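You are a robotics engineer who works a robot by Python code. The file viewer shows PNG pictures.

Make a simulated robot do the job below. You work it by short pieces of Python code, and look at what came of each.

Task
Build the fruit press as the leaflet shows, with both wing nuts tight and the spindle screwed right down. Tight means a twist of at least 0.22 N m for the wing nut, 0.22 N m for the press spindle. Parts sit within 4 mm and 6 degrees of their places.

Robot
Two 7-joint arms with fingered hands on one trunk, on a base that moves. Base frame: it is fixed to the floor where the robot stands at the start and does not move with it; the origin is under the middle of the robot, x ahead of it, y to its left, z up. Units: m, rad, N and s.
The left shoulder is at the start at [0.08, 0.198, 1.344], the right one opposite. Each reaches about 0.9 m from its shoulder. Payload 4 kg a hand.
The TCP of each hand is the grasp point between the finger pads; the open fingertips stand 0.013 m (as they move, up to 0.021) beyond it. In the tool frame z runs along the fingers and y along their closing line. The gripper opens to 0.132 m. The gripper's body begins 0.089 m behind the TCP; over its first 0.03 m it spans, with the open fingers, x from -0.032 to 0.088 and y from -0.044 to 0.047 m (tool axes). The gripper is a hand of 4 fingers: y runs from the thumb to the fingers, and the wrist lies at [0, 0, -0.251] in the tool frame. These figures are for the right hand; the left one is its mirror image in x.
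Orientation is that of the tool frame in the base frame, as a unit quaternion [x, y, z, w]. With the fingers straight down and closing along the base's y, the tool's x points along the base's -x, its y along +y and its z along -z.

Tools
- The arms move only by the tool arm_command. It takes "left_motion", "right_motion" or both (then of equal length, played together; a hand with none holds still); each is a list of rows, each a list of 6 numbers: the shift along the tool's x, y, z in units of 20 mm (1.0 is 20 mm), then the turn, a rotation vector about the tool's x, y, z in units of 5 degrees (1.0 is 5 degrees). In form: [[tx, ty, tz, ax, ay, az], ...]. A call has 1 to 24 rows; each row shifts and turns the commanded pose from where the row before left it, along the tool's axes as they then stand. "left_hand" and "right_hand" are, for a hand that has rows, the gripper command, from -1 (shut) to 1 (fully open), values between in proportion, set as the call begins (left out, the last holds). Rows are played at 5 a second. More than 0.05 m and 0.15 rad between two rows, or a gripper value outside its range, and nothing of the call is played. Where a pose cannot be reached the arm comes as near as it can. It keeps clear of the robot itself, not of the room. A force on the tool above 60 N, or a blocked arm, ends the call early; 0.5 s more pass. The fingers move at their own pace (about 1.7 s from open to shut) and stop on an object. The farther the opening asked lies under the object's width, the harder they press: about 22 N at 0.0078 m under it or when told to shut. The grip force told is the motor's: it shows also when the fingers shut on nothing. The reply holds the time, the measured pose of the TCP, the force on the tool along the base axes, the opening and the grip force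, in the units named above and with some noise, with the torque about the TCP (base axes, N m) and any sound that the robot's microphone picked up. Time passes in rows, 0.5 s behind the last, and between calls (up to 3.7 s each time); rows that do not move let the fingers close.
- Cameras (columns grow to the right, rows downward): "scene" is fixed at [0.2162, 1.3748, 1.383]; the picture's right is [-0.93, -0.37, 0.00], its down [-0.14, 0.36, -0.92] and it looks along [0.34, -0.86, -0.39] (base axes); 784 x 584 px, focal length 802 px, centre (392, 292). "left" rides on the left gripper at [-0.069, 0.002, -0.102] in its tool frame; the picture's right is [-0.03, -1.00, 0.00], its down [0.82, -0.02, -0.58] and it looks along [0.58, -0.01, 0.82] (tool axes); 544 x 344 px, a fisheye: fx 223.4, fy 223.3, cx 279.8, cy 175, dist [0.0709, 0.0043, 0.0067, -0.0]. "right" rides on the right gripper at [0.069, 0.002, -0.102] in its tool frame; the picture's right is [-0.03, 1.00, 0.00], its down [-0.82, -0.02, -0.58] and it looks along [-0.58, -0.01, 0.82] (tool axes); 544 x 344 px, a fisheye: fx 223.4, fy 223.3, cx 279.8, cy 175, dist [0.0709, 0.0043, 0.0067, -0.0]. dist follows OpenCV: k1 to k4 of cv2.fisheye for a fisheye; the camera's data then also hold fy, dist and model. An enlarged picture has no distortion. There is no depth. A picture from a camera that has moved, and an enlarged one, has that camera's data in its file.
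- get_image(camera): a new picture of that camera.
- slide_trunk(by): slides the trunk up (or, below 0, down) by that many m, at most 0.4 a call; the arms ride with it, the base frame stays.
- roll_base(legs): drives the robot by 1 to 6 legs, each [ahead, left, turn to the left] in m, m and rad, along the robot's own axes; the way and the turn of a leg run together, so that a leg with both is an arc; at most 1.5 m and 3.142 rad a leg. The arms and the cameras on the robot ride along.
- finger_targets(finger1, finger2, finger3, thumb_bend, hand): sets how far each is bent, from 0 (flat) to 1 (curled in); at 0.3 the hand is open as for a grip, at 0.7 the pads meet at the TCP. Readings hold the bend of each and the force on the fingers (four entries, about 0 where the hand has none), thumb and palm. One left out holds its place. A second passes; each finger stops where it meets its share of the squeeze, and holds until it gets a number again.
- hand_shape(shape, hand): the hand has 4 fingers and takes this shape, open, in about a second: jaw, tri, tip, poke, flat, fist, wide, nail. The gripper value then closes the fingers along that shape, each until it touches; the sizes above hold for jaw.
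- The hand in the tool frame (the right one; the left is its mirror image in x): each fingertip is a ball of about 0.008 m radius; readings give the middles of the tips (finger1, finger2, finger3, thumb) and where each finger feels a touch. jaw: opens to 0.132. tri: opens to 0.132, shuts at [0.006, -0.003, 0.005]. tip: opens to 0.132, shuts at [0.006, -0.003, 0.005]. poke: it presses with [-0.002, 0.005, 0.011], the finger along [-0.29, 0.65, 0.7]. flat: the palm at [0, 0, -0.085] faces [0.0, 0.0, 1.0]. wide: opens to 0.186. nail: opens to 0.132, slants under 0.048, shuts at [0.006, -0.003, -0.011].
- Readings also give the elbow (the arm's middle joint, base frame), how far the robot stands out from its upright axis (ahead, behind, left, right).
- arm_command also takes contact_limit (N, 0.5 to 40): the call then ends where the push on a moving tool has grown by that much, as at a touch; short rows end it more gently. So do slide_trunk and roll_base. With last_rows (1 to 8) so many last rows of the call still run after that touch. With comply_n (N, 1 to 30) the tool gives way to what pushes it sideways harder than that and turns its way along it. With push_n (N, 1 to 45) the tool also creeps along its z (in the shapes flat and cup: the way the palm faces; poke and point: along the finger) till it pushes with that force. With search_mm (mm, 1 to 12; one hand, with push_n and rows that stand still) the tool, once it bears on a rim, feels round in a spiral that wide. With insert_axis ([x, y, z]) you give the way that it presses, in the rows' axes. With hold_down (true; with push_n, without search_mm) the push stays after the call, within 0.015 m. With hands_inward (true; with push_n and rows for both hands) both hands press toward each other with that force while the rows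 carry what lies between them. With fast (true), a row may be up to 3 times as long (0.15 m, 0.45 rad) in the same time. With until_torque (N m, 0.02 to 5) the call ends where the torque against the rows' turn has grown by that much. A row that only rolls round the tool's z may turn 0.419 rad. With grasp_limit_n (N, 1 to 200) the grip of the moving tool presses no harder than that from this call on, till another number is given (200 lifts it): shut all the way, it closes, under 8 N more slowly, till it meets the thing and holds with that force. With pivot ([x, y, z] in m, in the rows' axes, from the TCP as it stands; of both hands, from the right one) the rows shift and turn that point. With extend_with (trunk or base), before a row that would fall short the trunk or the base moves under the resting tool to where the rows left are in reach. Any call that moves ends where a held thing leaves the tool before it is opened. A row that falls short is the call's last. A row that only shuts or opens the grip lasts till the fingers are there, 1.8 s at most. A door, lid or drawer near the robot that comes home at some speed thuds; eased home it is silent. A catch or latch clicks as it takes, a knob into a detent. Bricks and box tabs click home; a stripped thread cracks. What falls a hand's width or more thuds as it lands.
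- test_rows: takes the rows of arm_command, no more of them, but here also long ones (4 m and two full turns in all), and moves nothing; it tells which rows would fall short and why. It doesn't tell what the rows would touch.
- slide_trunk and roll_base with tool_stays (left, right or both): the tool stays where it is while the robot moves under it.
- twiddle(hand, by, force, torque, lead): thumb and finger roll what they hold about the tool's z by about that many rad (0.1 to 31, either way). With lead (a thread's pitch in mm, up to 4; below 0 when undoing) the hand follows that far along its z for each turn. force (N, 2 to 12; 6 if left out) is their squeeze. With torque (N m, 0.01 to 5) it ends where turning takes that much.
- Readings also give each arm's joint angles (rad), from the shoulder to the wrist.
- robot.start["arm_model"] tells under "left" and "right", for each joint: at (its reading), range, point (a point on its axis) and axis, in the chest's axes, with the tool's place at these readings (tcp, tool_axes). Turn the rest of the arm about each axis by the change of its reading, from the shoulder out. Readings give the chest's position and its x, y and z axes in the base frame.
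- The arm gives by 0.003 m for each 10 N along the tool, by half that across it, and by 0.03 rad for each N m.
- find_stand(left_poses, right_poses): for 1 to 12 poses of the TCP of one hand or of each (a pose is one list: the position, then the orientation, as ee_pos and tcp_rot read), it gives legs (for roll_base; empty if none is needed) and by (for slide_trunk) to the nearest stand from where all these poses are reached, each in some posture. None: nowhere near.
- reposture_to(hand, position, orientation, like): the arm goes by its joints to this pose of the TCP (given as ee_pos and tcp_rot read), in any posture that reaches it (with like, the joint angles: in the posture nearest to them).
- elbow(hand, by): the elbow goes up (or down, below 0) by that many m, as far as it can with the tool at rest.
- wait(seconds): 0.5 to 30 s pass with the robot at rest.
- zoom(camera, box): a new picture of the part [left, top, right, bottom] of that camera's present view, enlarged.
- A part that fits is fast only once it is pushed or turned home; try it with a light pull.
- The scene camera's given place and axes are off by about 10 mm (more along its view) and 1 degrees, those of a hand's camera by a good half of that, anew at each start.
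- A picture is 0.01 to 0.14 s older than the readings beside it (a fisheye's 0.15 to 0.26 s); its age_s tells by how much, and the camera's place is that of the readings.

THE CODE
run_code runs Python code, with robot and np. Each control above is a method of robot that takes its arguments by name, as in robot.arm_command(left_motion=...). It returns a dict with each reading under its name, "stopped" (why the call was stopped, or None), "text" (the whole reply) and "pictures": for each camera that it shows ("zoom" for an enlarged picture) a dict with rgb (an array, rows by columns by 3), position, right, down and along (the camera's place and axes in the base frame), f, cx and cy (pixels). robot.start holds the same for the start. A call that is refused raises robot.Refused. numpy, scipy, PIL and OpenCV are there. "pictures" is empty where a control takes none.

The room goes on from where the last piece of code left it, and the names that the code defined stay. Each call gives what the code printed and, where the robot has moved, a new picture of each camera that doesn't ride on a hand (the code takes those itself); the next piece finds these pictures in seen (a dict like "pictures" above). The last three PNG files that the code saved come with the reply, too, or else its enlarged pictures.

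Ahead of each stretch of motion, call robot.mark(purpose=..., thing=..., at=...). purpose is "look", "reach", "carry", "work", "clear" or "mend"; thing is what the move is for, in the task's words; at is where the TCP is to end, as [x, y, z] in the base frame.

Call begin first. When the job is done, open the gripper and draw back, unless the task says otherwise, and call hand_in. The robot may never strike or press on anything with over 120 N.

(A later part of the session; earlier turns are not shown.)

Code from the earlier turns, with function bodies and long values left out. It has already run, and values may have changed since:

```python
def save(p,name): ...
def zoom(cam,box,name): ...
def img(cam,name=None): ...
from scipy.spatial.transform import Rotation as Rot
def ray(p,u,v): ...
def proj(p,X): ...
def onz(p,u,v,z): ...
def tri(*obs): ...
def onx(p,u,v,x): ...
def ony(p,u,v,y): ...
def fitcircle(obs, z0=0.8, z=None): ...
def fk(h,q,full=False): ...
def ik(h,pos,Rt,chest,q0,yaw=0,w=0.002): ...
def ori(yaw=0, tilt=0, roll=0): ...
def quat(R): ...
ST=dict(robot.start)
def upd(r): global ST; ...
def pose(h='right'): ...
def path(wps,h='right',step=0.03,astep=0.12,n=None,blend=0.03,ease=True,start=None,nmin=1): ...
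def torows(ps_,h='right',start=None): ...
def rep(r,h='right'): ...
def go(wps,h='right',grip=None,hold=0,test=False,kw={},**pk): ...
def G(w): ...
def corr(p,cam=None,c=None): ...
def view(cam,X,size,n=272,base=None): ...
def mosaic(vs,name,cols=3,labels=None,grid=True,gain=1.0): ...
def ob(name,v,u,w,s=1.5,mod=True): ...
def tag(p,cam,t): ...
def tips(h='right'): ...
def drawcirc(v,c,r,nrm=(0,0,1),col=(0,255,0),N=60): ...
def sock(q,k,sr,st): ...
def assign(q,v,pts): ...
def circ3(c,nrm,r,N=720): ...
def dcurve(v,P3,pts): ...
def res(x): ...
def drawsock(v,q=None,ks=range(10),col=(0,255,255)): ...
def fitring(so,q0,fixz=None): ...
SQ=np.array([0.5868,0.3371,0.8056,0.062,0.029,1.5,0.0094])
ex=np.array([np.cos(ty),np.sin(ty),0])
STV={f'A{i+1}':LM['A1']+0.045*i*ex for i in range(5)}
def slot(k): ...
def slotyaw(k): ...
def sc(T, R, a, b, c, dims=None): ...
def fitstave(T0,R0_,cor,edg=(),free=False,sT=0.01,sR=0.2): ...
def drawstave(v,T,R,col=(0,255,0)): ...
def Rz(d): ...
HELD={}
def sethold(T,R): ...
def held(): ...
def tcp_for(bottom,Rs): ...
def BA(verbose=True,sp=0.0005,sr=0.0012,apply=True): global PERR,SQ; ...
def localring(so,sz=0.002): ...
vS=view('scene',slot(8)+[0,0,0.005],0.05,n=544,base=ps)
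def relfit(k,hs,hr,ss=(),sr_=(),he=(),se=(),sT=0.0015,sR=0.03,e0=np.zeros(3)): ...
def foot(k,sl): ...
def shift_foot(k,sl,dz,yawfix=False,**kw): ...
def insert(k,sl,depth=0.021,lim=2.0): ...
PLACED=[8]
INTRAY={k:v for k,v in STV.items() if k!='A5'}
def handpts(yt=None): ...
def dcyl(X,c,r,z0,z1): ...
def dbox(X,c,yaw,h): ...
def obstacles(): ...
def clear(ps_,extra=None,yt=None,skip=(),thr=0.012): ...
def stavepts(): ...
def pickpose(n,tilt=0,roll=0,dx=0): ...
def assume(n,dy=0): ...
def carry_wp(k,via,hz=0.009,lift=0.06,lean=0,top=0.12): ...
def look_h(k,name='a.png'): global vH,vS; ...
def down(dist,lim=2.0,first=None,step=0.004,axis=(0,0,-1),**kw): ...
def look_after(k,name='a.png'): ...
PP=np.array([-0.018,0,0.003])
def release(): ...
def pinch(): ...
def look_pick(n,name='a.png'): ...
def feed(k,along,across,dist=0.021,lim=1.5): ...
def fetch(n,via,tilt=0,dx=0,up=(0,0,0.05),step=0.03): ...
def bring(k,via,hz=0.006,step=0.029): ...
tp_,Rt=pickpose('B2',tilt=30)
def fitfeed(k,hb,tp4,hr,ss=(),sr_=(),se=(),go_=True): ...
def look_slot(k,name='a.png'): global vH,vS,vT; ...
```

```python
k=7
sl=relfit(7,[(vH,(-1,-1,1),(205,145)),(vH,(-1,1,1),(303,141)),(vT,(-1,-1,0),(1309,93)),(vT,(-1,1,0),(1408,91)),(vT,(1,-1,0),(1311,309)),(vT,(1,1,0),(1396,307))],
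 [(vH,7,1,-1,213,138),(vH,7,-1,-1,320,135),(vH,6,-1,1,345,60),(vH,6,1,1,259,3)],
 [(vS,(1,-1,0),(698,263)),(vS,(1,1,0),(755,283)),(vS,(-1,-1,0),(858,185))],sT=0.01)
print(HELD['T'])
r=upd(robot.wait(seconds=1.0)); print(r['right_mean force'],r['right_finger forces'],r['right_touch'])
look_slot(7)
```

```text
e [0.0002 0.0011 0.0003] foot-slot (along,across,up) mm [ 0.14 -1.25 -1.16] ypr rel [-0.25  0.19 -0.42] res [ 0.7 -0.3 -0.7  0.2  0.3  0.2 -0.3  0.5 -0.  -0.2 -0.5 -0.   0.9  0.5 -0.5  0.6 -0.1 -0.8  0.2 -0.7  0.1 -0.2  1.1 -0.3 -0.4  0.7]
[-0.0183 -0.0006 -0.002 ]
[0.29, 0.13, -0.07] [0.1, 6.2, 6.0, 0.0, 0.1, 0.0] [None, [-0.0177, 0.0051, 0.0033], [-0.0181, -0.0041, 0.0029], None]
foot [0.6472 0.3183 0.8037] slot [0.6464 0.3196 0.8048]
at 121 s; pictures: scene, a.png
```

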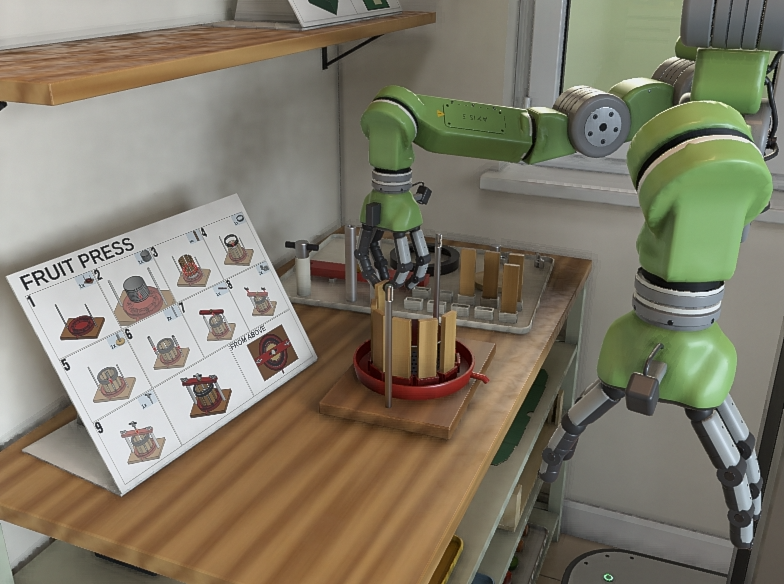

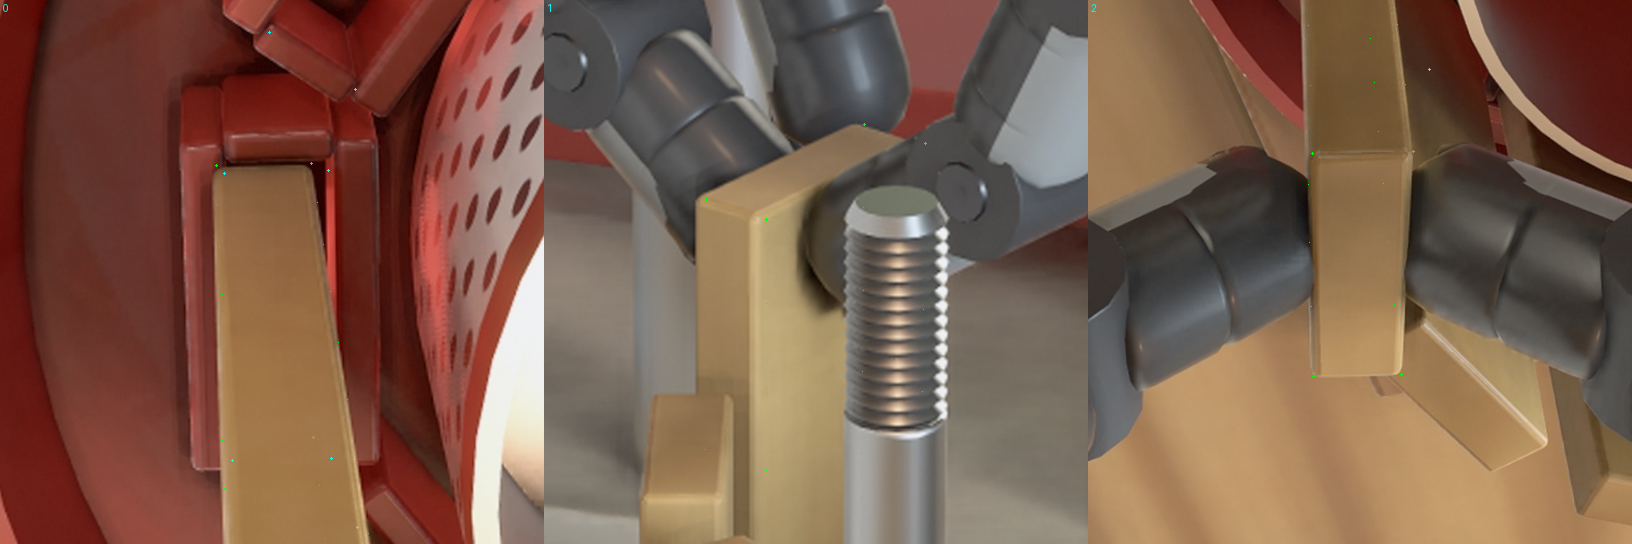

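```python
p0,Rn=pose(); d=Rz(slotyaw(7))@[0,0.0013,0]
ps_=[(p0+d+[0,0,z],Rn) for z in (0.0003,-0.002,-0.006,-0.010,-0.014,-0.018,-0.020)]
r=upd(robot.arm_command(right_motion=torows(ps_),contact_limit=1.5)); rep(r); print(p0-pose()[0]); look_after(7)
```

```text
t=122.5 stop=stopped in row 7 (right hand): the force on the tool changed by as much as was asked; the commanded pose now lies on the row's line, as far along as the tool got pos=[0.6402 0.3022 0.8957] ypr=[73.17 -0.23 -1.03] F=[-1.1, 0.4, -0.1] T=[-0.02, 0.02, 0.01] w=0.034 ff=6.8 q=[-0.6   0.31  0.78  0.61  2.42  2.08  0.19] chest=[0.1227, 0.2023, 1.3486]
   >> right joints allow a turn about the tool's z of: [2.967, -3.316] | stopped in row 7 (right hand): the force on the tool changed by as much as was asked; the commanded pose now lies on the row's line, as far along as the tool got
[ 0.0005 -0.0007  0.0159]
at 123 s; pictures: scene, a.png
```

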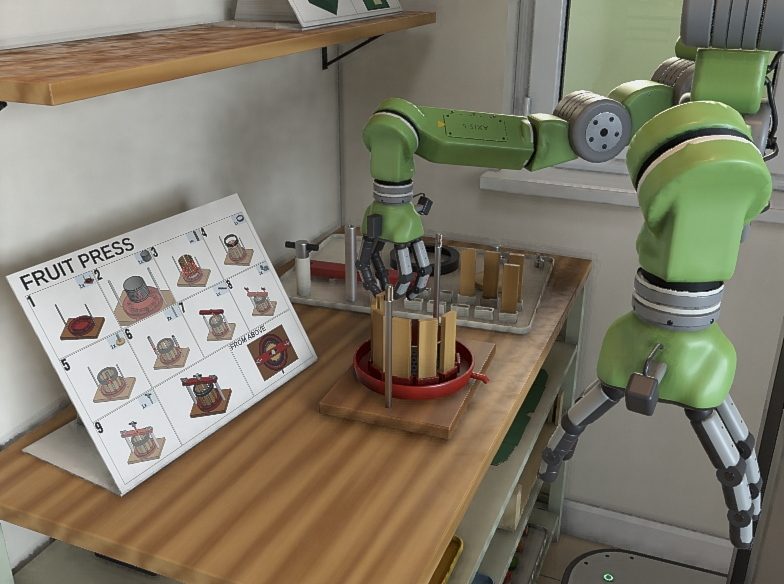

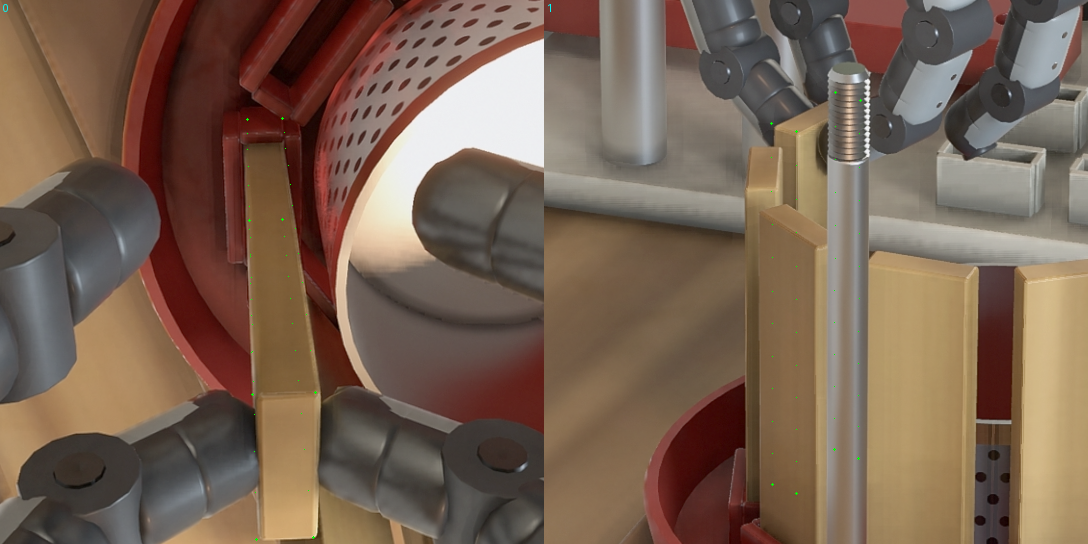

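```python
import re,json
def cmdpose(h='right'):
    def tp(row):
        t=robot.test_rows(**{h+'_motion':[row]})['text']
        return np.array(json.loads(re.search(r'\(base frame\): (\[\[.*\]\])',t).group(1))).mean(0)
    a=tp([0]*6); z=tp([0,0,75,0,0,0])-a; x=tp([75,0,0,0,0,0])-a
    z/=np.linalg.norm(z); x-=z*(x@z); x/=np.linalg.norm(x); R=np.stack([x,np.cross(z,x),z],1)
    return a-R@np.mean(ST[h+'_fingertips'],0),R
def goc(wps,h='right',grip=None,hold=0,kw={},check=None,**pk):
    st=cmdpose(h); ps_=path(wps,h,start=st,**pk); rows=torows(ps_,h,start=st)+[[0]*6]*hold
    assert len(rows)<=24,len(rows)
    t=robot.test_rows(**{h+'_motion':rows})['text']; assert 'every row' in t,t
    if check is not None:
        thr=check.pop('min',2); c=clear(ps_,**check); assert not c or min(v[0] for v in c.values())>thr,c
    a={h+'_motion':rows}
    if grip is not None: a[h+'_hand']=grip
    r=upd(robot.arm_command(**a,**kw)); rep(r,h); print('   target',np.array(wps[-1][0])); return r
pc,Rc=cmdpose(); print(pc-pose()[0],np.degrees(Rot.from_matrix(Rc@pose()[1].T).as_rotvec()))
def reach(n,via,tilt=0,dx=0,up=(0,0,0.05),step=0.03):
    tp_,Rt=pickpose(n,tilt=tilt,dx=dx); pg,Rg=pose(); tp_=tp_-[0,0,0.001]
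    robot.mark(purpose='reach',thing='stave',at=tp_.round(3).tolist())
    goc([(pg+up,None)]+via+[(tp_+[0,0,0.06],Rt),(tp_,Rt)],step=step,astep=0.135,check=dict(yt=[0.024,0.02,0.02,0.024]))
    v=view('right',tips()[1:3].mean(0),0.07,n=544); mosaic([drawstave(v,STV[n],Rz(4))],'a.png',cols=1,gain=1.3)
release(); PLACED.append(7)
reach('B3',[([0.645,0.24,1.005],ori(55)),([0.61,0.13,1.0],ori(22))])
```

```text
[-0.001   0.0007 -0.0006] [-0.1942 -0.0442  0.0418]
[0.6, 0.63, 0.63, 0.6] [0.1, 0.1, 0.0, 0.0, 0.1, 0.0]
18 rows; close to: {'st7': (6.8, 'row', 1, 'hand'), 'B2': (12.0, 'row', 17, 'hand'), 'B3': (8.0, 'row', 17, 'hand')}
t=127.9 stop=None pos=[0.5793 0.0125 0.8647] ypr=[ 4.24 -0.11 -0.  ] F=[-0.2, 0.1, 0.0] T=[-0.01, -0.01, -0.03] w=0.034 ff=0.1 q=[-0.02 -0.31  0.91  1.26  2.26  2.36  0.64] chest=[0.1217, 0.1999, 1.3438]
   >> right joints allow a turn about the tool's z of: [2.443, -3.84]
   target [0.5787 0.0145 0.866 ]
at 128 s; pictures: scene, a.png
```

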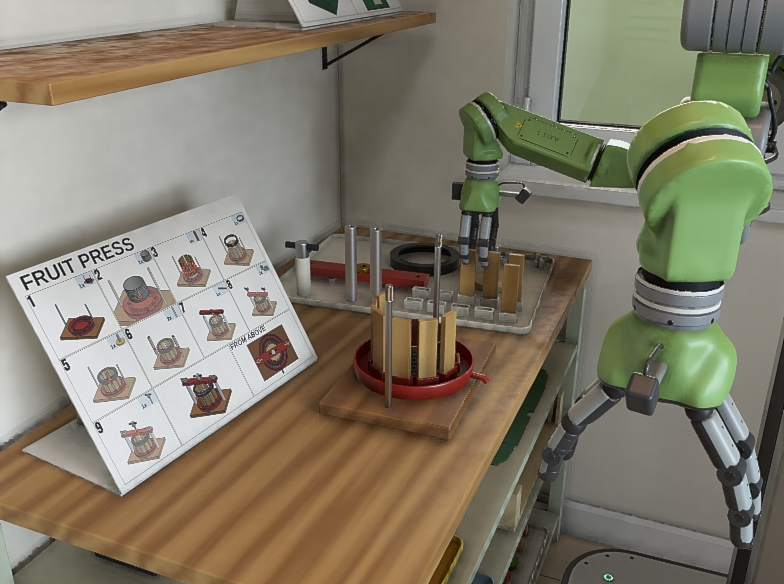

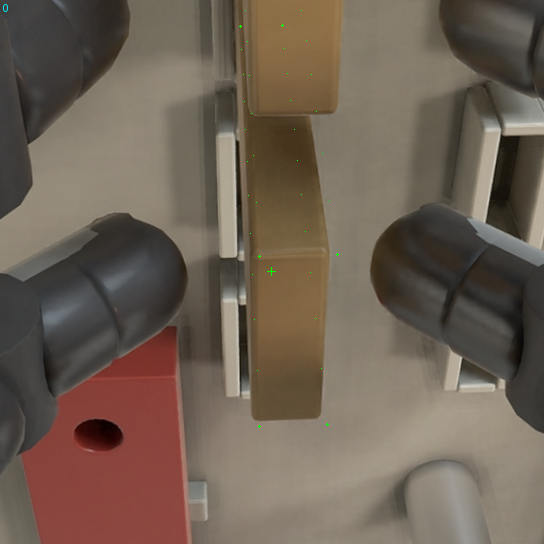

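```python
def assume(n):
    p,Rt=pose(); tp=tips(); mid=(tp[1]+tp[2])/2; T=STV[n].copy(); ey=np.array([-ex[1],ex[0],0])
    T=T+ey*((mid-T)@ey); sethold(T,Rz(4)); INTRAY.pop(n,None); print('held',HELD['T'])
def bring(k,via,hz=0.008,step=0.029,lift=0.075):
    wp=carry_wp(k,via,hz=hz,lift=lift)
    robot.mark(purpose='carry',thing='stave',at=(wp[-1][0]-[0,0,0.025]).round(3).tolist())
    off=cmdpose()[0]-pose()[0]; wp[0]=(wp[0][0]+off,None)
    r=goc(wp,step=step,astep=0.135,check=dict(extra=stavepts(),skip=['table'],min=3)); print(r['right_finger forces'])
    look_slot(k)
pinch(); assume('B3')
bring(6,[([0.63,0.12,1.0],ori(12)),([0.65,0.22,1.025],ori(28))])
```

```text
[[-0.0188  0.0103  0.0034]
 [-0.0178 -0.0101  0.0025]] [0.1, 6.1, 6.0, 0.0, 0.0, 0.0]
held [-0.0178  0.0001 -0.0091]
19 rows; close to: {'sieve': (8.0, 'row', 17, 'held'), 'st7': (10.5, 'row', 16, 'held'), 'B2': (10.8, 'row', 1, 'hand')}
t=132.9 stop=None pos=[0.6112 0.2793 0.9123] ypr=[37.7  -0.18  0.18] F=[0.6, 0.0, -0.2] T=[0.0, 0.02, -0.01] w=0.034 ff=6.0 q=[-0.58  0.21  0.71  0.97  2.24  2.4   0.6 ] chest=[0.1227, 0.2007, 1.3438]
   >> right joints allow a turn about the tool's z of: [2.443, -3.84]
   target [0.6106 0.2772 0.9137]
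[0.0, 6.1, 6.0, 0.0, 0.0, 0.0]
foot [0.6251 0.2906 0.8114] slot [0.6246 0.2881 0.8048]
at 133 s; pictures: scene, a.png
```

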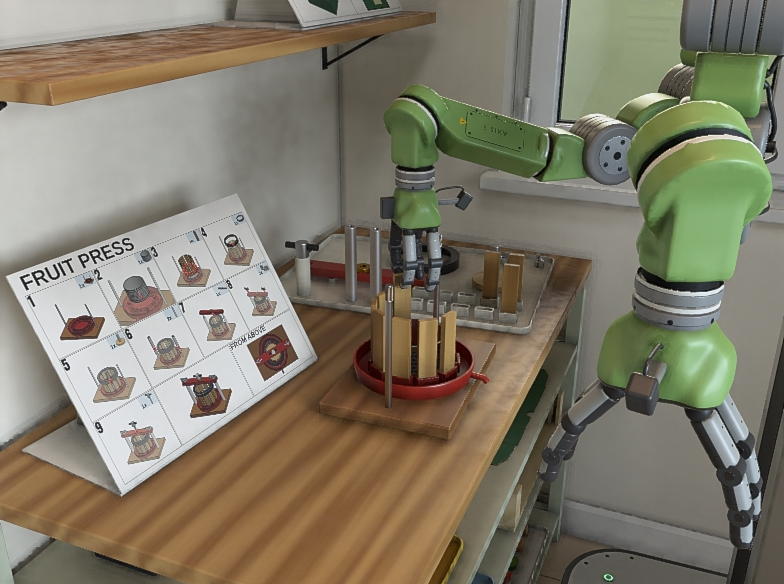

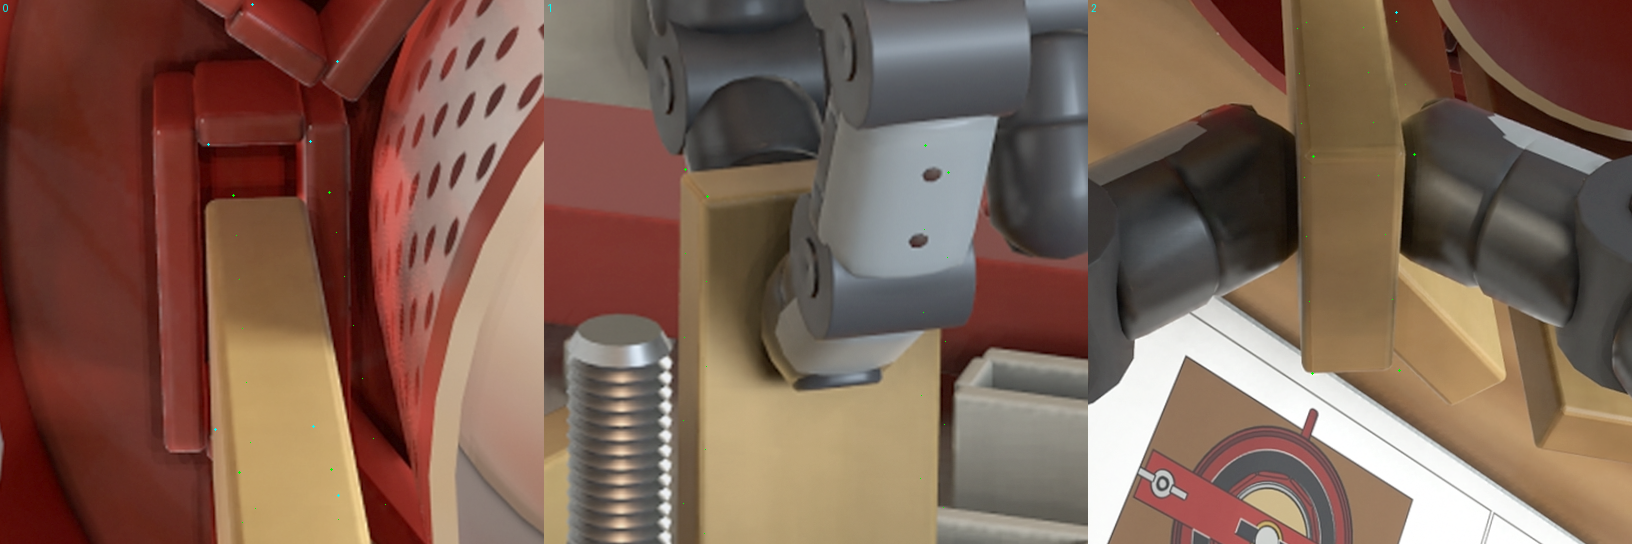

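```python
dep=fitfeed(6,[(206,200),(304,196)],[(1300,156),(1403,155),(1303,373),(1391,371)],[(6,1,-1,197,146),(6,-1,-1,303,143),(5,-1,1,329,66),(5,1,1,243,6)],
 [((1,-1,0),(681,176)),((1,1,0),(702,204))],se=[(((-1,1,0),(-1,1,1)),(940,400))])
```

```text
e [-0.0006  0.0006 -0.0004] foot-slot (along,across,up) mm [2.35 0.25 5.82] ypr rel [ 0.35 -0.11 -0.5 ] res [ 0.3 -0.1 -0.3  0.1  0.4  0.4 -0.3 -0.2  0.2  0.1 -0.4 -0.3  0.6  0.1 -0.4  0.2 -0.2 -0.7  0.   0.2  0.  -0.1  0.3  0.1  0.2]
t=134.8 stop=None pos=[0.6096 0.2757 0.8884] ypr=[37.7  -0.18  0.18] F=[-0.4, 0.7, -0.1] T=[0.02, -0.01, 0.0] w=0.034 ff=6.2 q=[-0.58  0.21  0.64  0.99  2.3   2.31  0.65] chest=[0.1225, 0.2007, 1.3438]
   >> right joints allow a turn about the tool's z of: [2.443, -3.84]
depth mm 18.0760357691494
at 135 s; pictures: scene, a.png
```

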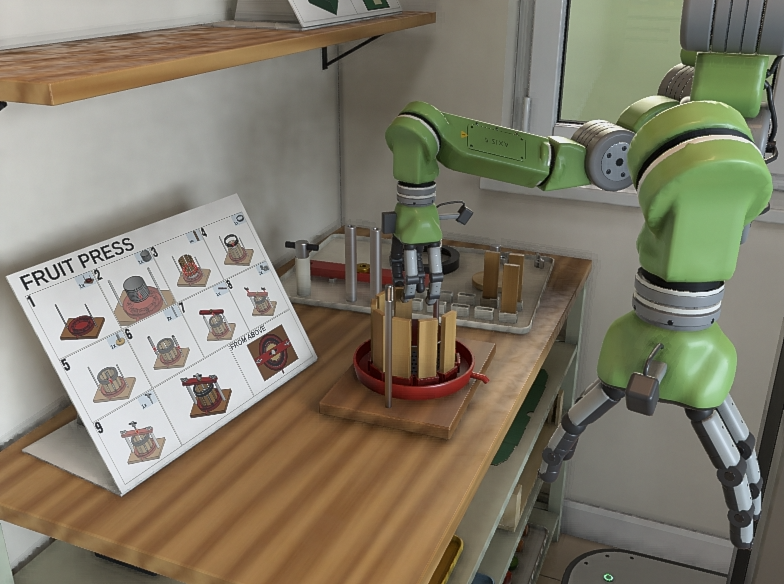

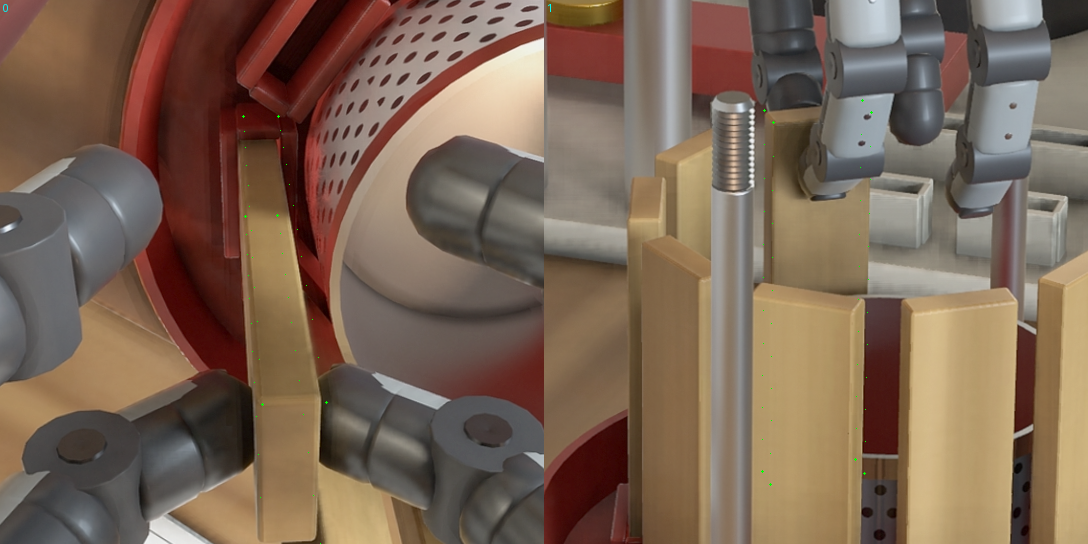

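```python
release(); PLACED.append(6)
for n in ('B1','B2'): STV[n]=STV[n]+[0,-0.0005,0]; INTRAY[n]=STV[n]
reach('B2',[([0.615,0.26,1.01],ori(28,6)),([0.565,0.12,1.0],ori(12,20))],tilt=30,dx=-0.003,up=(0,0,0.06))
```

```text
[0.6, 0.63, 0.64, 0.6] [0.0, 0.1, 0.0, 0.0, 0.0, 0.0]
18 rows; close to: {'st6': (7.5, 'row', 1, 'hand'), 'A1': (-5.7, 'row', 18, 'hand'), 'B1': (12.0, 'row', 17, 'hand'), 'B2': (8.0, 'row', 17, 'hand')}
Traceback (most recent call last):
  File "code80", line 4, in <module>
    reach('B2',[([0.615,0.26,1.01],ori(28,6)),([0.565,0.12,1.0],ori(12,20))],tilt=30,dx=-0.003,up=(0,0,0.06))
    ~~~~~^^^^^^^^^^^^^^^^^^^^^^^^^^^^^^^^^^^^^^^^^^^^^^^^^^^^^^^^^^^^^^^^^^^^^^^^^^^^^^^^^^^^^^^^^^^^^^^^^^^^
  File "code77", line 23, in reach
    goc([(pg+up,None)]+via+[(tp_+[0,0,0.06],Rt),(tp_,Rt)],step=step,astep=0.135,check=dict(yt=[0.024,0.02,0.02,0.024]))
    ~~~^^^^^^^^^^^^^^^^^^^^^^^^^^^^^^^^^^^^^^^^^^^^^^^^^^^^^^^^^^^^^^^^^^^^^^^^^^^^^^^^^^^^^^^^^^^^^^^^^^^^^^^^^^^^^^^^
  File "code77", line 15, in goc
    thr=check.pop('min',2); c=clear(ps_,**check); assert not c or min(v[0] for v in c.values())>thr,c
                                                         ^^^^^^^^^^^^^^^^^^^^^^^^^^^^^^^^^^^^^^^^^^
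AssertionError: {'st6': (7.5, 'row', 1, 'hand'), 'A1': (-5.7, 'row', 18, 'hand'), 'B1': (12.0, 'row', 17, 'hand'), 'B2': (8.0, 'row', 17, 'hand')}
at 136 s; pictures: scene
```

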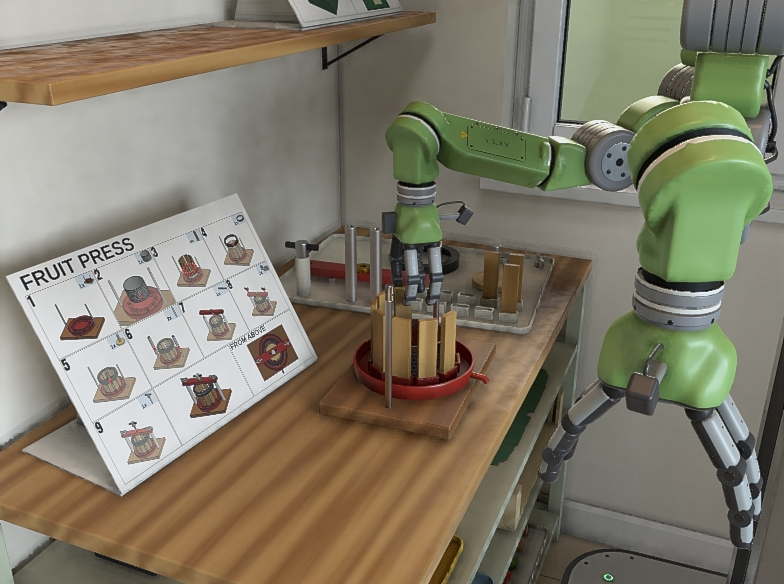

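```python
def slotyaw(k): return SQ[5]+108 if k==3 else (SQ[5]+36*k+90)%180-90
reach('A1',[([0.59,0.26,1.01],ori(30)),([0.53,0.14,1.0],ori(14))],up=(0,0,0.06))
```

```text
17 rows; close to: {'rodN': (3.8, 'row', 4, 'hand'), 'st6': (7.5, 'row', 1, 'hand'), 'A1': (8.0, 'row', 16, 'hand'), 'B1': (7.1, 'row', 17, 'hand')}
t=139.6 stop=None pos=[0.4833 0.063  0.8682] ypr=[4.24 0.23 0.01] F=[0.6, 1.0, 0.4] T=[-0.02, -0.01, 0.0] w=0.034 ff=0.0 q=[-0.2  -0.73  1.11  1.45  2.29  2.32  0.85] chest=[0.1204, 0.2002, 1.3434]
   >> right joints allow a turn about the tool's z of: [2.443, -4.014]
   target [0.485  0.0628 0.8661]
at 140 s; pictures: scene, a.png
```

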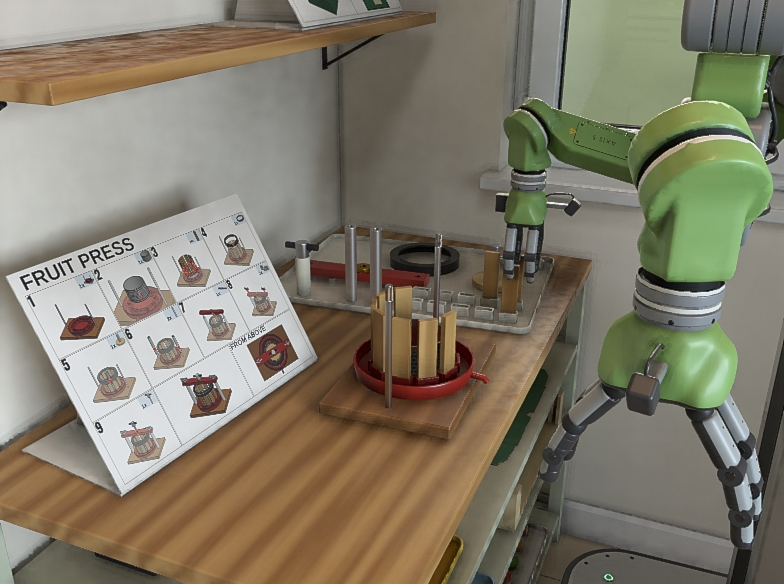

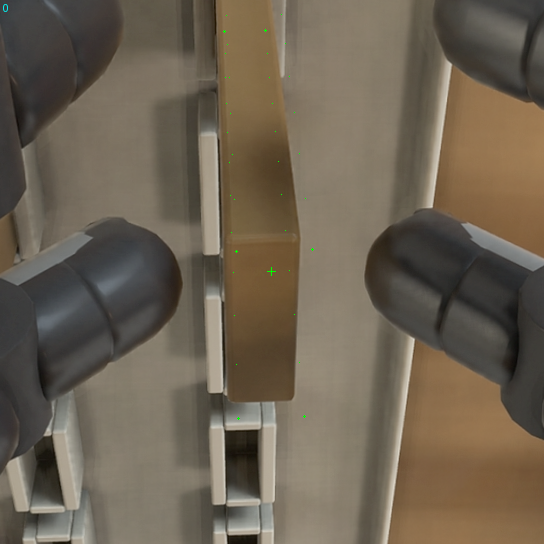

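```python
pinch(); assume('A1')
bring(3,[([0.49,0.14,1.0],ori(35)),([0.50,0.23,1.025],ori(78))])
```

```text
[[-0.0184  0.0095  0.0034]
 [-0.0184 -0.0102  0.0024]] [0.0, 6.4, 6.3, 0.1, 0.1, 0.0]
held [-0.019  -0.0003 -0.007 ]
22 rows; close to: {'sieve': (8.0, 'row', 20, 'held'), 'st2': (10.5, 'row', 19, 'held')}
t=145.9 stop=None pos=[0.5359 0.2982 0.9139] ypr=[109.54  -0.21   0.29] F=[-0.1, -0.1, -0.7] T=[-0.03, -0.02, 0.0] w=0.034 ff=6.4 q=[-0.72 -0.13  1.16  0.81  2.28  2.33 -0.48] chest=[0.122, 0.201, 1.3416]
   >> right joints allow a turn about the tool's z of: [3.84, -2.618]
   target [0.5345 0.2988 0.9158]
[0.1, 6.0, 6.1, 0.0, 0.0, 0.1]
foot [0.5294 0.3167 0.811 ] slot [0.5285 0.3168 0.8048]
at 146 s; pictures: scene, a.png
```

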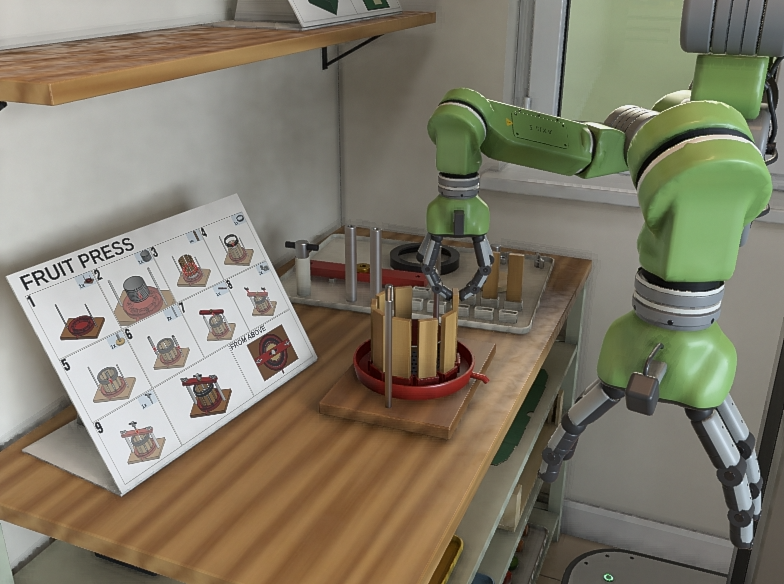

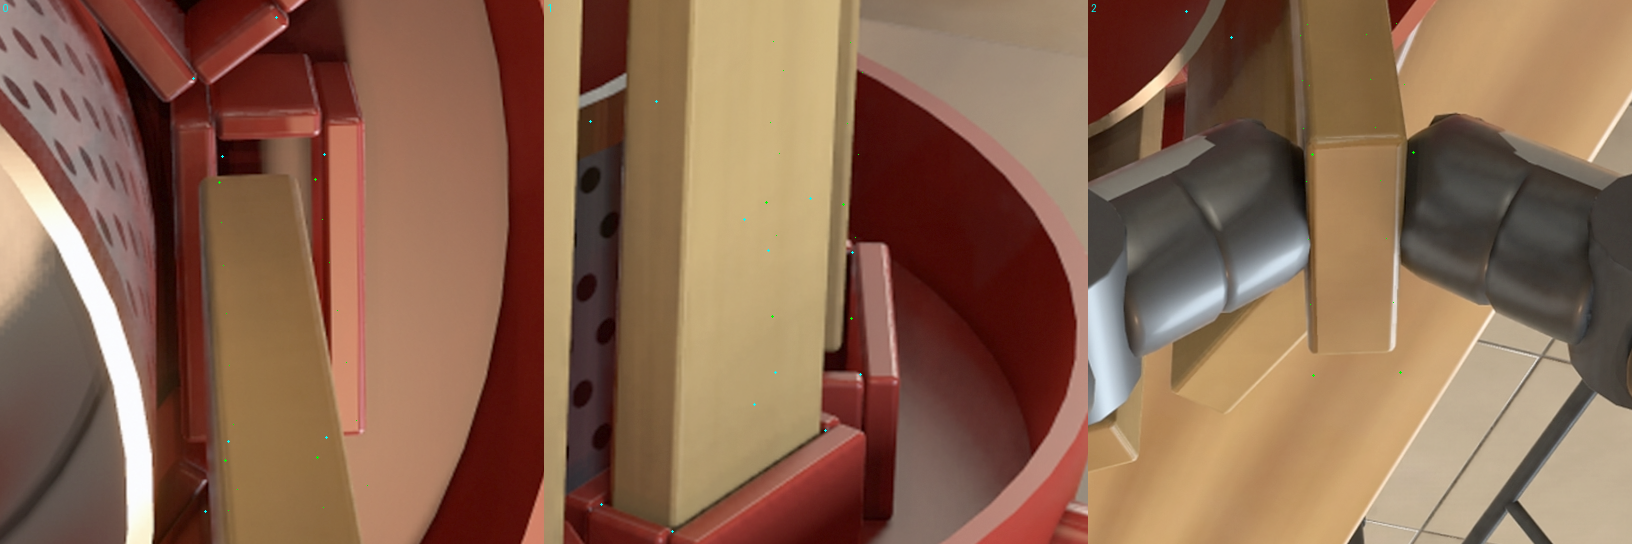

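```python
dep=fitfeed(3,[(200,178),(296,174)],[(1309,141),(1406,137),(1310,353),(1396,351)],[(3,-1,1,217,140),(3,1,1,323,137),(4,-1,-1,191,66),(4,1,-1,276,5)],
 [((1,1,1),(840,352))],[(3,1,-1,861,374),(2,1,1,825,430),(2,1,-1,672,531)])
```

```text
e [-0.0005  0.001   0.0007] foot-slot (along,across,up) mm [ 1.56 -2.16  3.1 ] ypr rel [ 0.27 -0.1  -0.49] res [ 0.3 -0.2 -0.1 -0.  -0.2 -0.6  0.  -0.2  0.3  0.7 -0.2  0.4  0.9  0.7 -0.3  0.7 -0.1 -0.6 -0.6 -0.7 -0.2  0.1 -0.1  0.   0.1 -0.   0.2 -0.1]
t=148.1 stop=stopped in row 8 (right hand): the force on the tool changed by as much as was asked; the commanded pose now lies on the row's line, as far along as the tool got pos=[0.534  0.2959 0.8944] ypr=[109.54  -0.21   0.29] F=[0.5, -0.2, -0.3] T=[0.0, 0.05, 0.01] w=0.034 ff=7.0 q=[-0.72 -0.13  1.1   0.84  2.32  2.27 -0.44] chest=[0.1221, 0.2011, 1.3416]
   >> right joints allow a turn about the tool's z of: [3.665, -2.793] | stopped in row 8 (right hand): the force on the tool changed by as much as was asked; the commanded pose now lies on the row's line, as far along as the tool got
depth mm 16.403049260300563
at 148 s; pictures: scene, a.png
```

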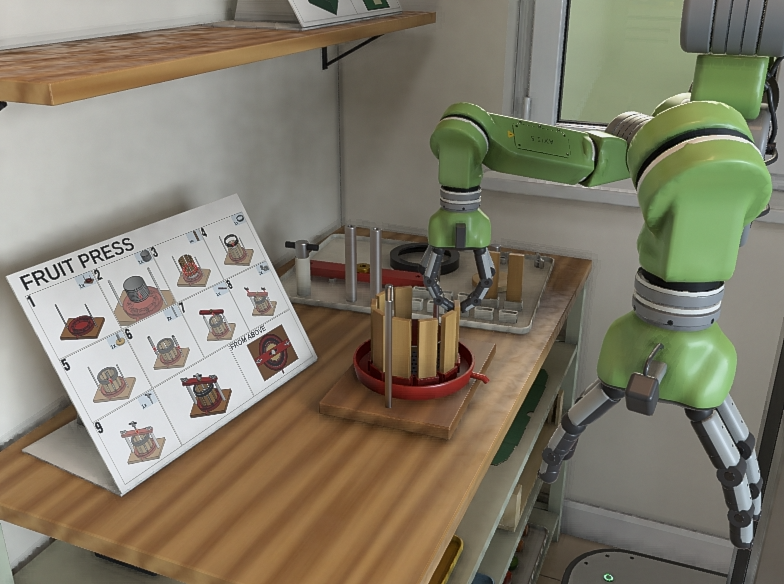

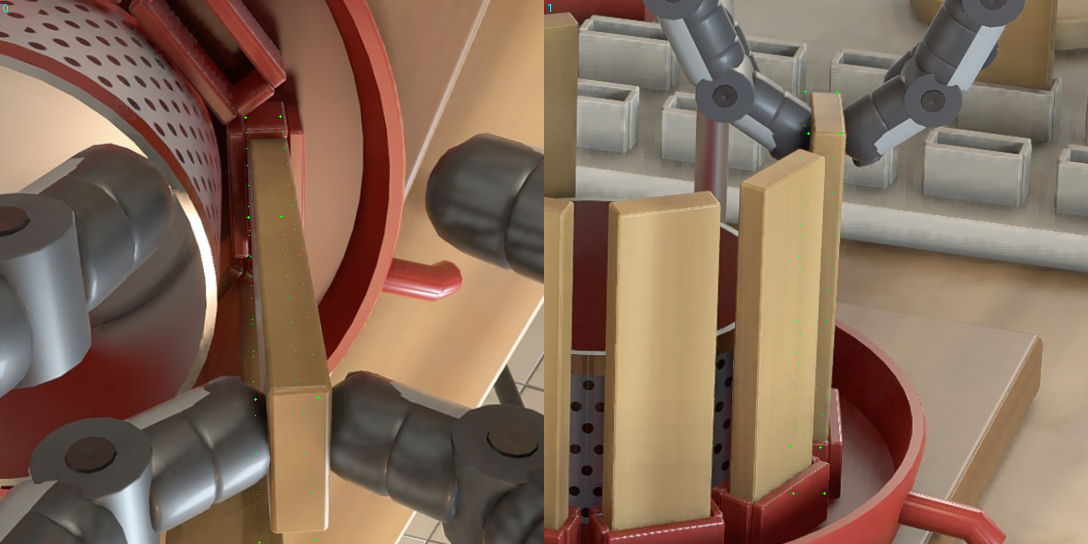

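```python
release(); PLACED.append(3)
for tl in (15,20,25,30):
  for dx in (-0.003,-0.006):
    Rt0=ori(slotyaw(5),tl); out={}
    for hz in (0.05,0.02,0.0,-0.017):
        p_=slot(5)+[dx,0,hz+0.1]-Rt0@PP
        for yt in ([0.024,0.0105,0.0105,0.024],[0.024,0.018,0.018,0.024]):
            P=handpts(yt); X=p_+P[:,:3]@Rt0.T
            for n,f in obstacles().items():
                d=round(1000*float((f(X)-P[:,3]).min()),1)
                if d<12: out[n]=min(out.get(n,99),d)
    print(tl,dx,out)
```

```text
[0.6, 0.63, 0.63, 0.6] [0.0, 0.0, 0.1, 0.0, 0.1, 0.1]
15 -0.003 {'rodN': -0.0, 'st3': -0.6}
15 -0.006 {'rodN': 2.7, 'st3': -3.3}
20 -0.003 {'rodN': 2.9, 'st3': -1.9}
20 -0.006 {'rodN': 5.5, 'st3': -4.4}
25 -0.003 {'rodN': 5.1, 'st3': -4.2, 'st2': 11.4}
25 -0.006 {'rodN': 7.5, 'st3': -7.0, 'st2': 10.8}
30 -0.003 {'rodN': 6.8, 'st3': -6.7, 'sieve': 11.0, 'st2': 8.6}
30 -0.006 {'rodN': 8.9, 'st3': -8.2, 'sieve': 11.2, 'st2': 8.2}
at 149 s; pictures: scene
```

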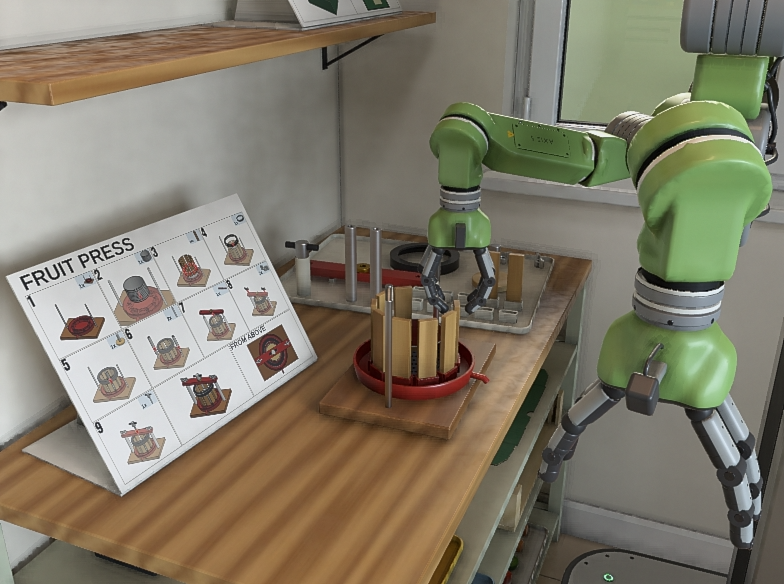

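```python
res_=[]
for tl in (15,18,21,24):
 for rl in (0,3,5):
  for dx in (0,-0.003,-0.005):
   for y1 in (0.024,0.04,0.05,0.06,0.074):
    Rt0=ori(slotyaw(5),tl,rl); out={}
    for hz in (0.05,0.02,0.0,-0.016):
        p_=slot(5)+[dx,0,hz+0.101]-Rt0@PP
        for yt in ([y1,0.0105,0.0105,0.024],[y1,0.02,0.016,0.024]):
            P=handpts(yt); X=p_+P[:,:3]@Rt0.T
            for n,f in obstacles().items():
                if n in('rodN','st3','st2','st6','sieve','st1'):
                    d=round(1000*float((f(X)-P[:,3]).min()),1)
                    if d<12: out[n]=min(out.get(n,99),d)
    res_.append((min(out.values()),tl,rl,dx,y1,out))
for rl in (0,3,5):
    for x in sorted([x for x in res_ if x[2]==rl],key=lambda x:-x[0])[:4]: print(x)
print(ori(0,0,5)[:,2])
```

```text
(3.5, 21, 0, -0.003, 0.06, {'rodN': 4.2, 'st2': 3.6, 'st3': 3.5})
(3.3, 18, 0, -0.005, 0.06, {'rodN': 4.3, 'st2': 3.3, 'st3': 3.7})
(3.2, 24, 0, 0, 0.05, {'rodN': 3.2, 'st3': 3.4, 'st2': 6.9})
(3.2, 24, 0, 0, 0.06, {'rodN': 3.2, 'st2': 5.0, 'st3': 4.8})
(4.2, 18, 3, -0.003, 0.06, {'rodN': 4.2, 'st2': 4.5, 'st3': 5.3})
(4.2, 24, 3, 0, 0.06, {'rodN': 5.1, 'st2': 4.2, 'st3': 4.7})
(4.0, 15, 3, -0.005, 0.06, {'rodN': 4.0, 'st2': 4.3, 'st3': 5.1})
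(3.9, 18, 3, -0.003, 0.05, {'rodN': 4.2, 'st2': 6.2, 'st3': 3.9})
(4.9, 21, 5, 0, 0.05, {'rodN': 4.9, 'st3': 5.6, 'st2': 6.6})
(4.9, 21, 5, 0, 0.06, {'rodN': 4.9, 'st2': 5.5, 'st3': 6.6})
(4.5, 21, 5, 0, 0.04, {'rodN': 4.9, 'st3': 4.5, 'st2': 8.3})
(4.3, 18, 5, -0.003, 0.06, {'rodN': 5.5, 'st2': 4.3, 'st3': 5.7})
[ 0.     -0.0872 -0.9962]
at 149 s; pictures: none, as the robot has not moved
```

```python
reach('B2',[([0.515,0.25,1.005],ori(85,3)),([0.505,0.13,1.0],ori(38,13))],tilt=22,dx=-0.002,up=(0,0,0.06))
```

```text
20 rows; close to: {'st3': (6.2, 'row', 1, 'hand'), 'B1': (12.0, 'row', 19, 'hand'), 'B2': (8.0, 'row', 19, 'hand')}
t=153.9 stop=None pos=[0.531  0.0102 0.8607] ypr=[  3.98 -22.03  -0.08] F=[-0.5, -0.4, 0.1] T=[0.01, 0.0, 0.04] w=0.034 ff=0.0 q=[ 0.   -0.63  0.61  1.9   2.61  1.8   0.94] chest=[0.1213, 0.2007, 1.3406]
   >> right joints allow a turn about the tool's z of: [2.094, -4.014]
   target [0.532  0.0107 0.859 ]
at 154 s; pictures: scene, a.png
```

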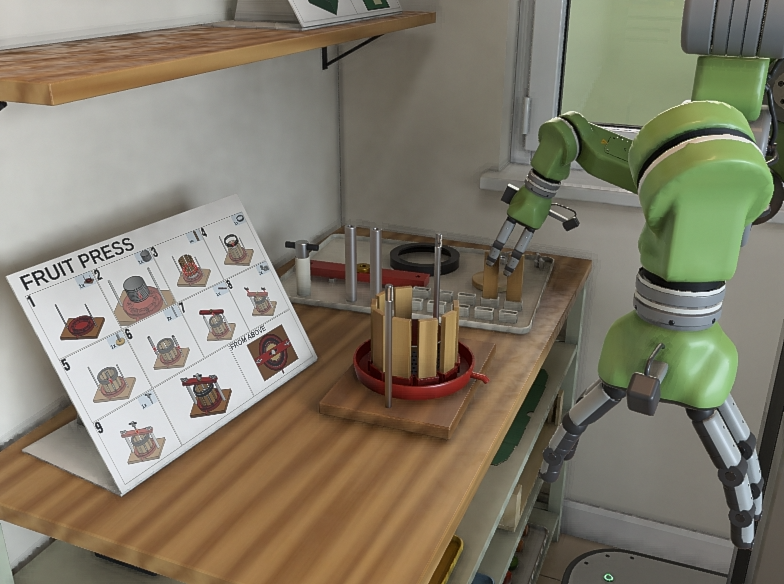

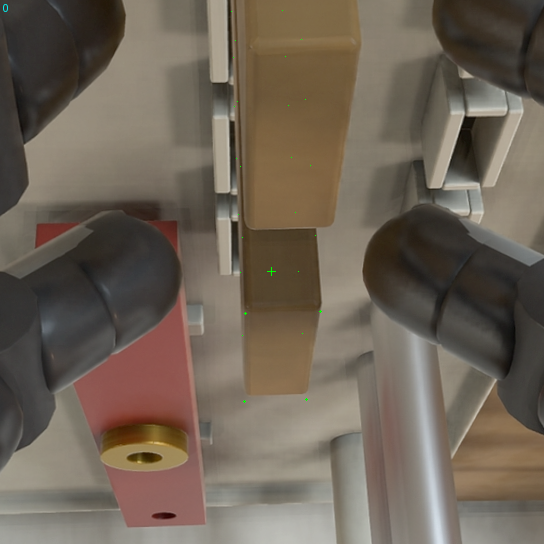

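```python
r=upd(robot.finger_targets(finger2=0.78,finger3=0.78,finger1=0.415,hand='right')); print(r['right_fingertips'],r['right_finger forces'])
assume('B2')
k=5; wp=carry_wp(k,[([0.525,0.13,1.0],ori(3,22)),([0.525,0.235,1.025],ori(2,22))],hz=0.009,lift=0.075)
off=cmdpose()[0]-pose()[0]; wp[0]=(wp[0][0]+off,None)
robot.mark(purpose='carry',thing='stave',at=(wp[-1][0]-[0,0,0.025]).round(3).tolist())
r=goc(wp,step=0.027,check=dict(extra=stavepts(),skip=['table'],min=3,yt=[0.055,0.0105,0.0105,0.024])); print(r['right_finger forces'],r['right_fingertips'])
look_slot(5); p_=img('right','b.png')
```

```text
[[0.0185, 0.0525, 0.0057], [-0.0181, 0.0099, 0.0025], [-0.0178, -0.0101, 0.0031], [0.0182, -0.0235, 0.0056]] [0.0, 6.1, 6.1, 0.0, 0.0, 0.0]
held [-0.0242 -0.0001 -0.0042]
20 rows; close to: {'rodN': (6.7, 'row', 19, 'hand'), 'sieve': (8.0, 'row', 18, 'held'), 'st6': (10.5, 'row', 17, 'held')}
t=159.2 stop=None pos=[0.5682 0.2743 0.9109] ypr=[  1.53 -22.01  -0.06] F=[0.4, 0.3, -0.2] T=[0.02, 0.02, 0.01] w=0.0647 ff=6.3 q=[-0.77 -0.13  0.64  1.52  2.13  2.15  1.5 ] chest=[0.1226, 0.2021, 1.3393]
   >> right joints allow a turn about the tool's z of: [1.571, -4.712]
   target [0.5676 0.275  0.9108]
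[0.1, 6.2, 6.0, 0.0, 0.0, 0.0] [[0.0175, 0.0546, 0.0054], [-0.0181, 0.0099, 0.0025], [-0.0178, -0.0101, 0.0031], [0.0182, -0.0235, 0.0056]]
foot [0.589  0.2748 0.8139] slot [0.5884 0.2754 0.8048]
at 159 s; pictures: scene, a.png, b.png
```

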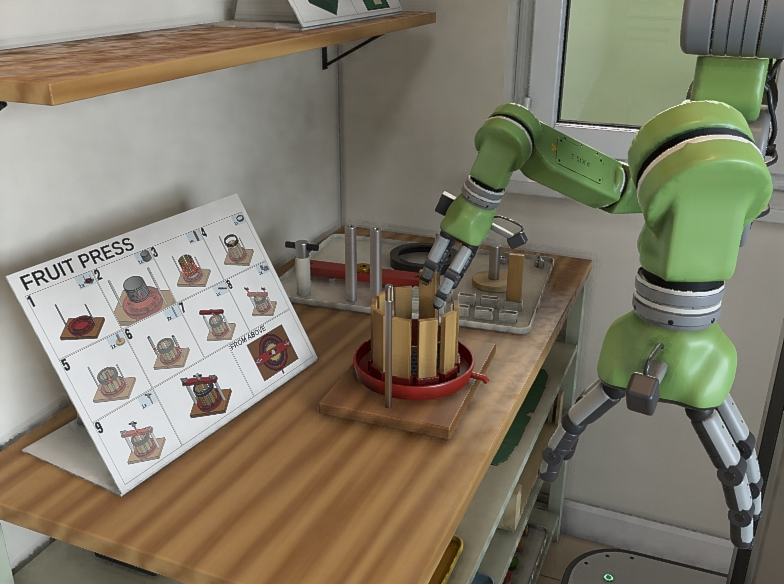

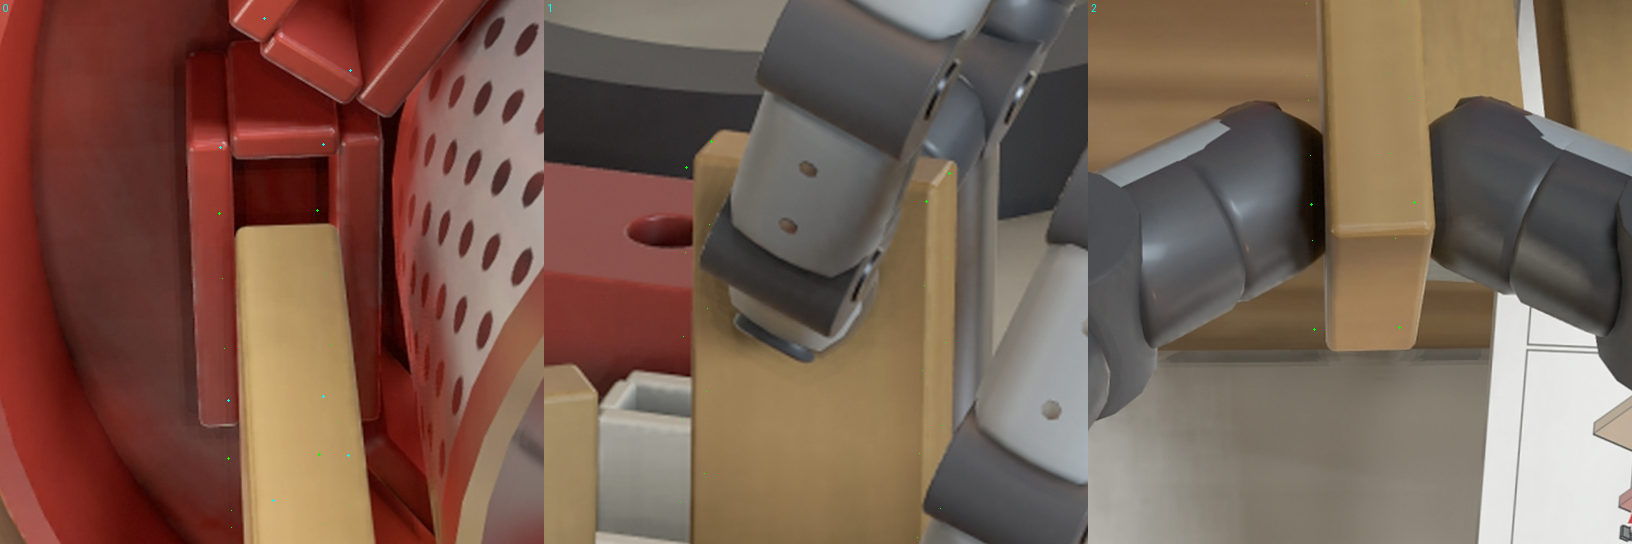

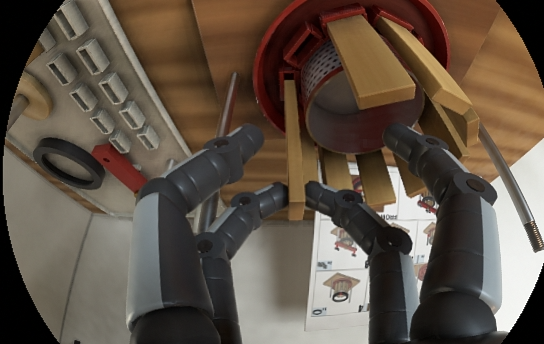

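```python
dep=fitfeed(5,[(235,228),(337,224)],[(1324,232),(1434,230),(1329,351),(1415,348)],[(5,1,-1,232,158),(5,-1,-1,337,155),(4,-1,1,363,83),(4,1,1,275,33)],
 [((1,1,0),(695,156)),((1,-1,0),(723,129)),((-1,1,0),(930,190)),((-1,-1,0),(958,162))])
```

```text
e [-0.001  -0.0011 -0.0006] foot-slot (along,across,up) mm [-0.44 -0.24 10.93] ypr rel [0.22 0.12 0.07] res [ 0.4 -0.1 -0.5 -0.   1.1 -0.3 -0.5 -0.5 -0.3  0.2 -0.3  0.4  0.1  0.5 -0.6  0.4 -0.1 -0.   0.6 -0.6 -0.2  0.  -1.2  0.1  1.3 -0.3 -0.1 -0.1]
t=161.5 stop=stopped in row 8 (right hand): the force on the tool changed by as much as was asked; the commanded pose now lies on the row's line, as far along as the tool got pos=[0.5689 0.2751 0.8821] ypr=[  1.53 -22.01  -0.06] F=[0.9, -0.1, 1.0] T=[-0.03, -0.01, 0.01] w=0.0647 ff=6.9 q=[-0.77 -0.12  0.56  1.5   2.2   2.04  1.58] chest=[0.1229, 0.2022, 1.3392]
   >> right joints allow a turn about the tool's z of: [1.396, -4.712] | stopped in row 8 (right hand): the force on the tool changed by as much as was asked; the commanded pose now lies on the row's line, as far along as the tool got
depth mm 17.874373641256547
at 161 s; pictures: scene, a.png
```

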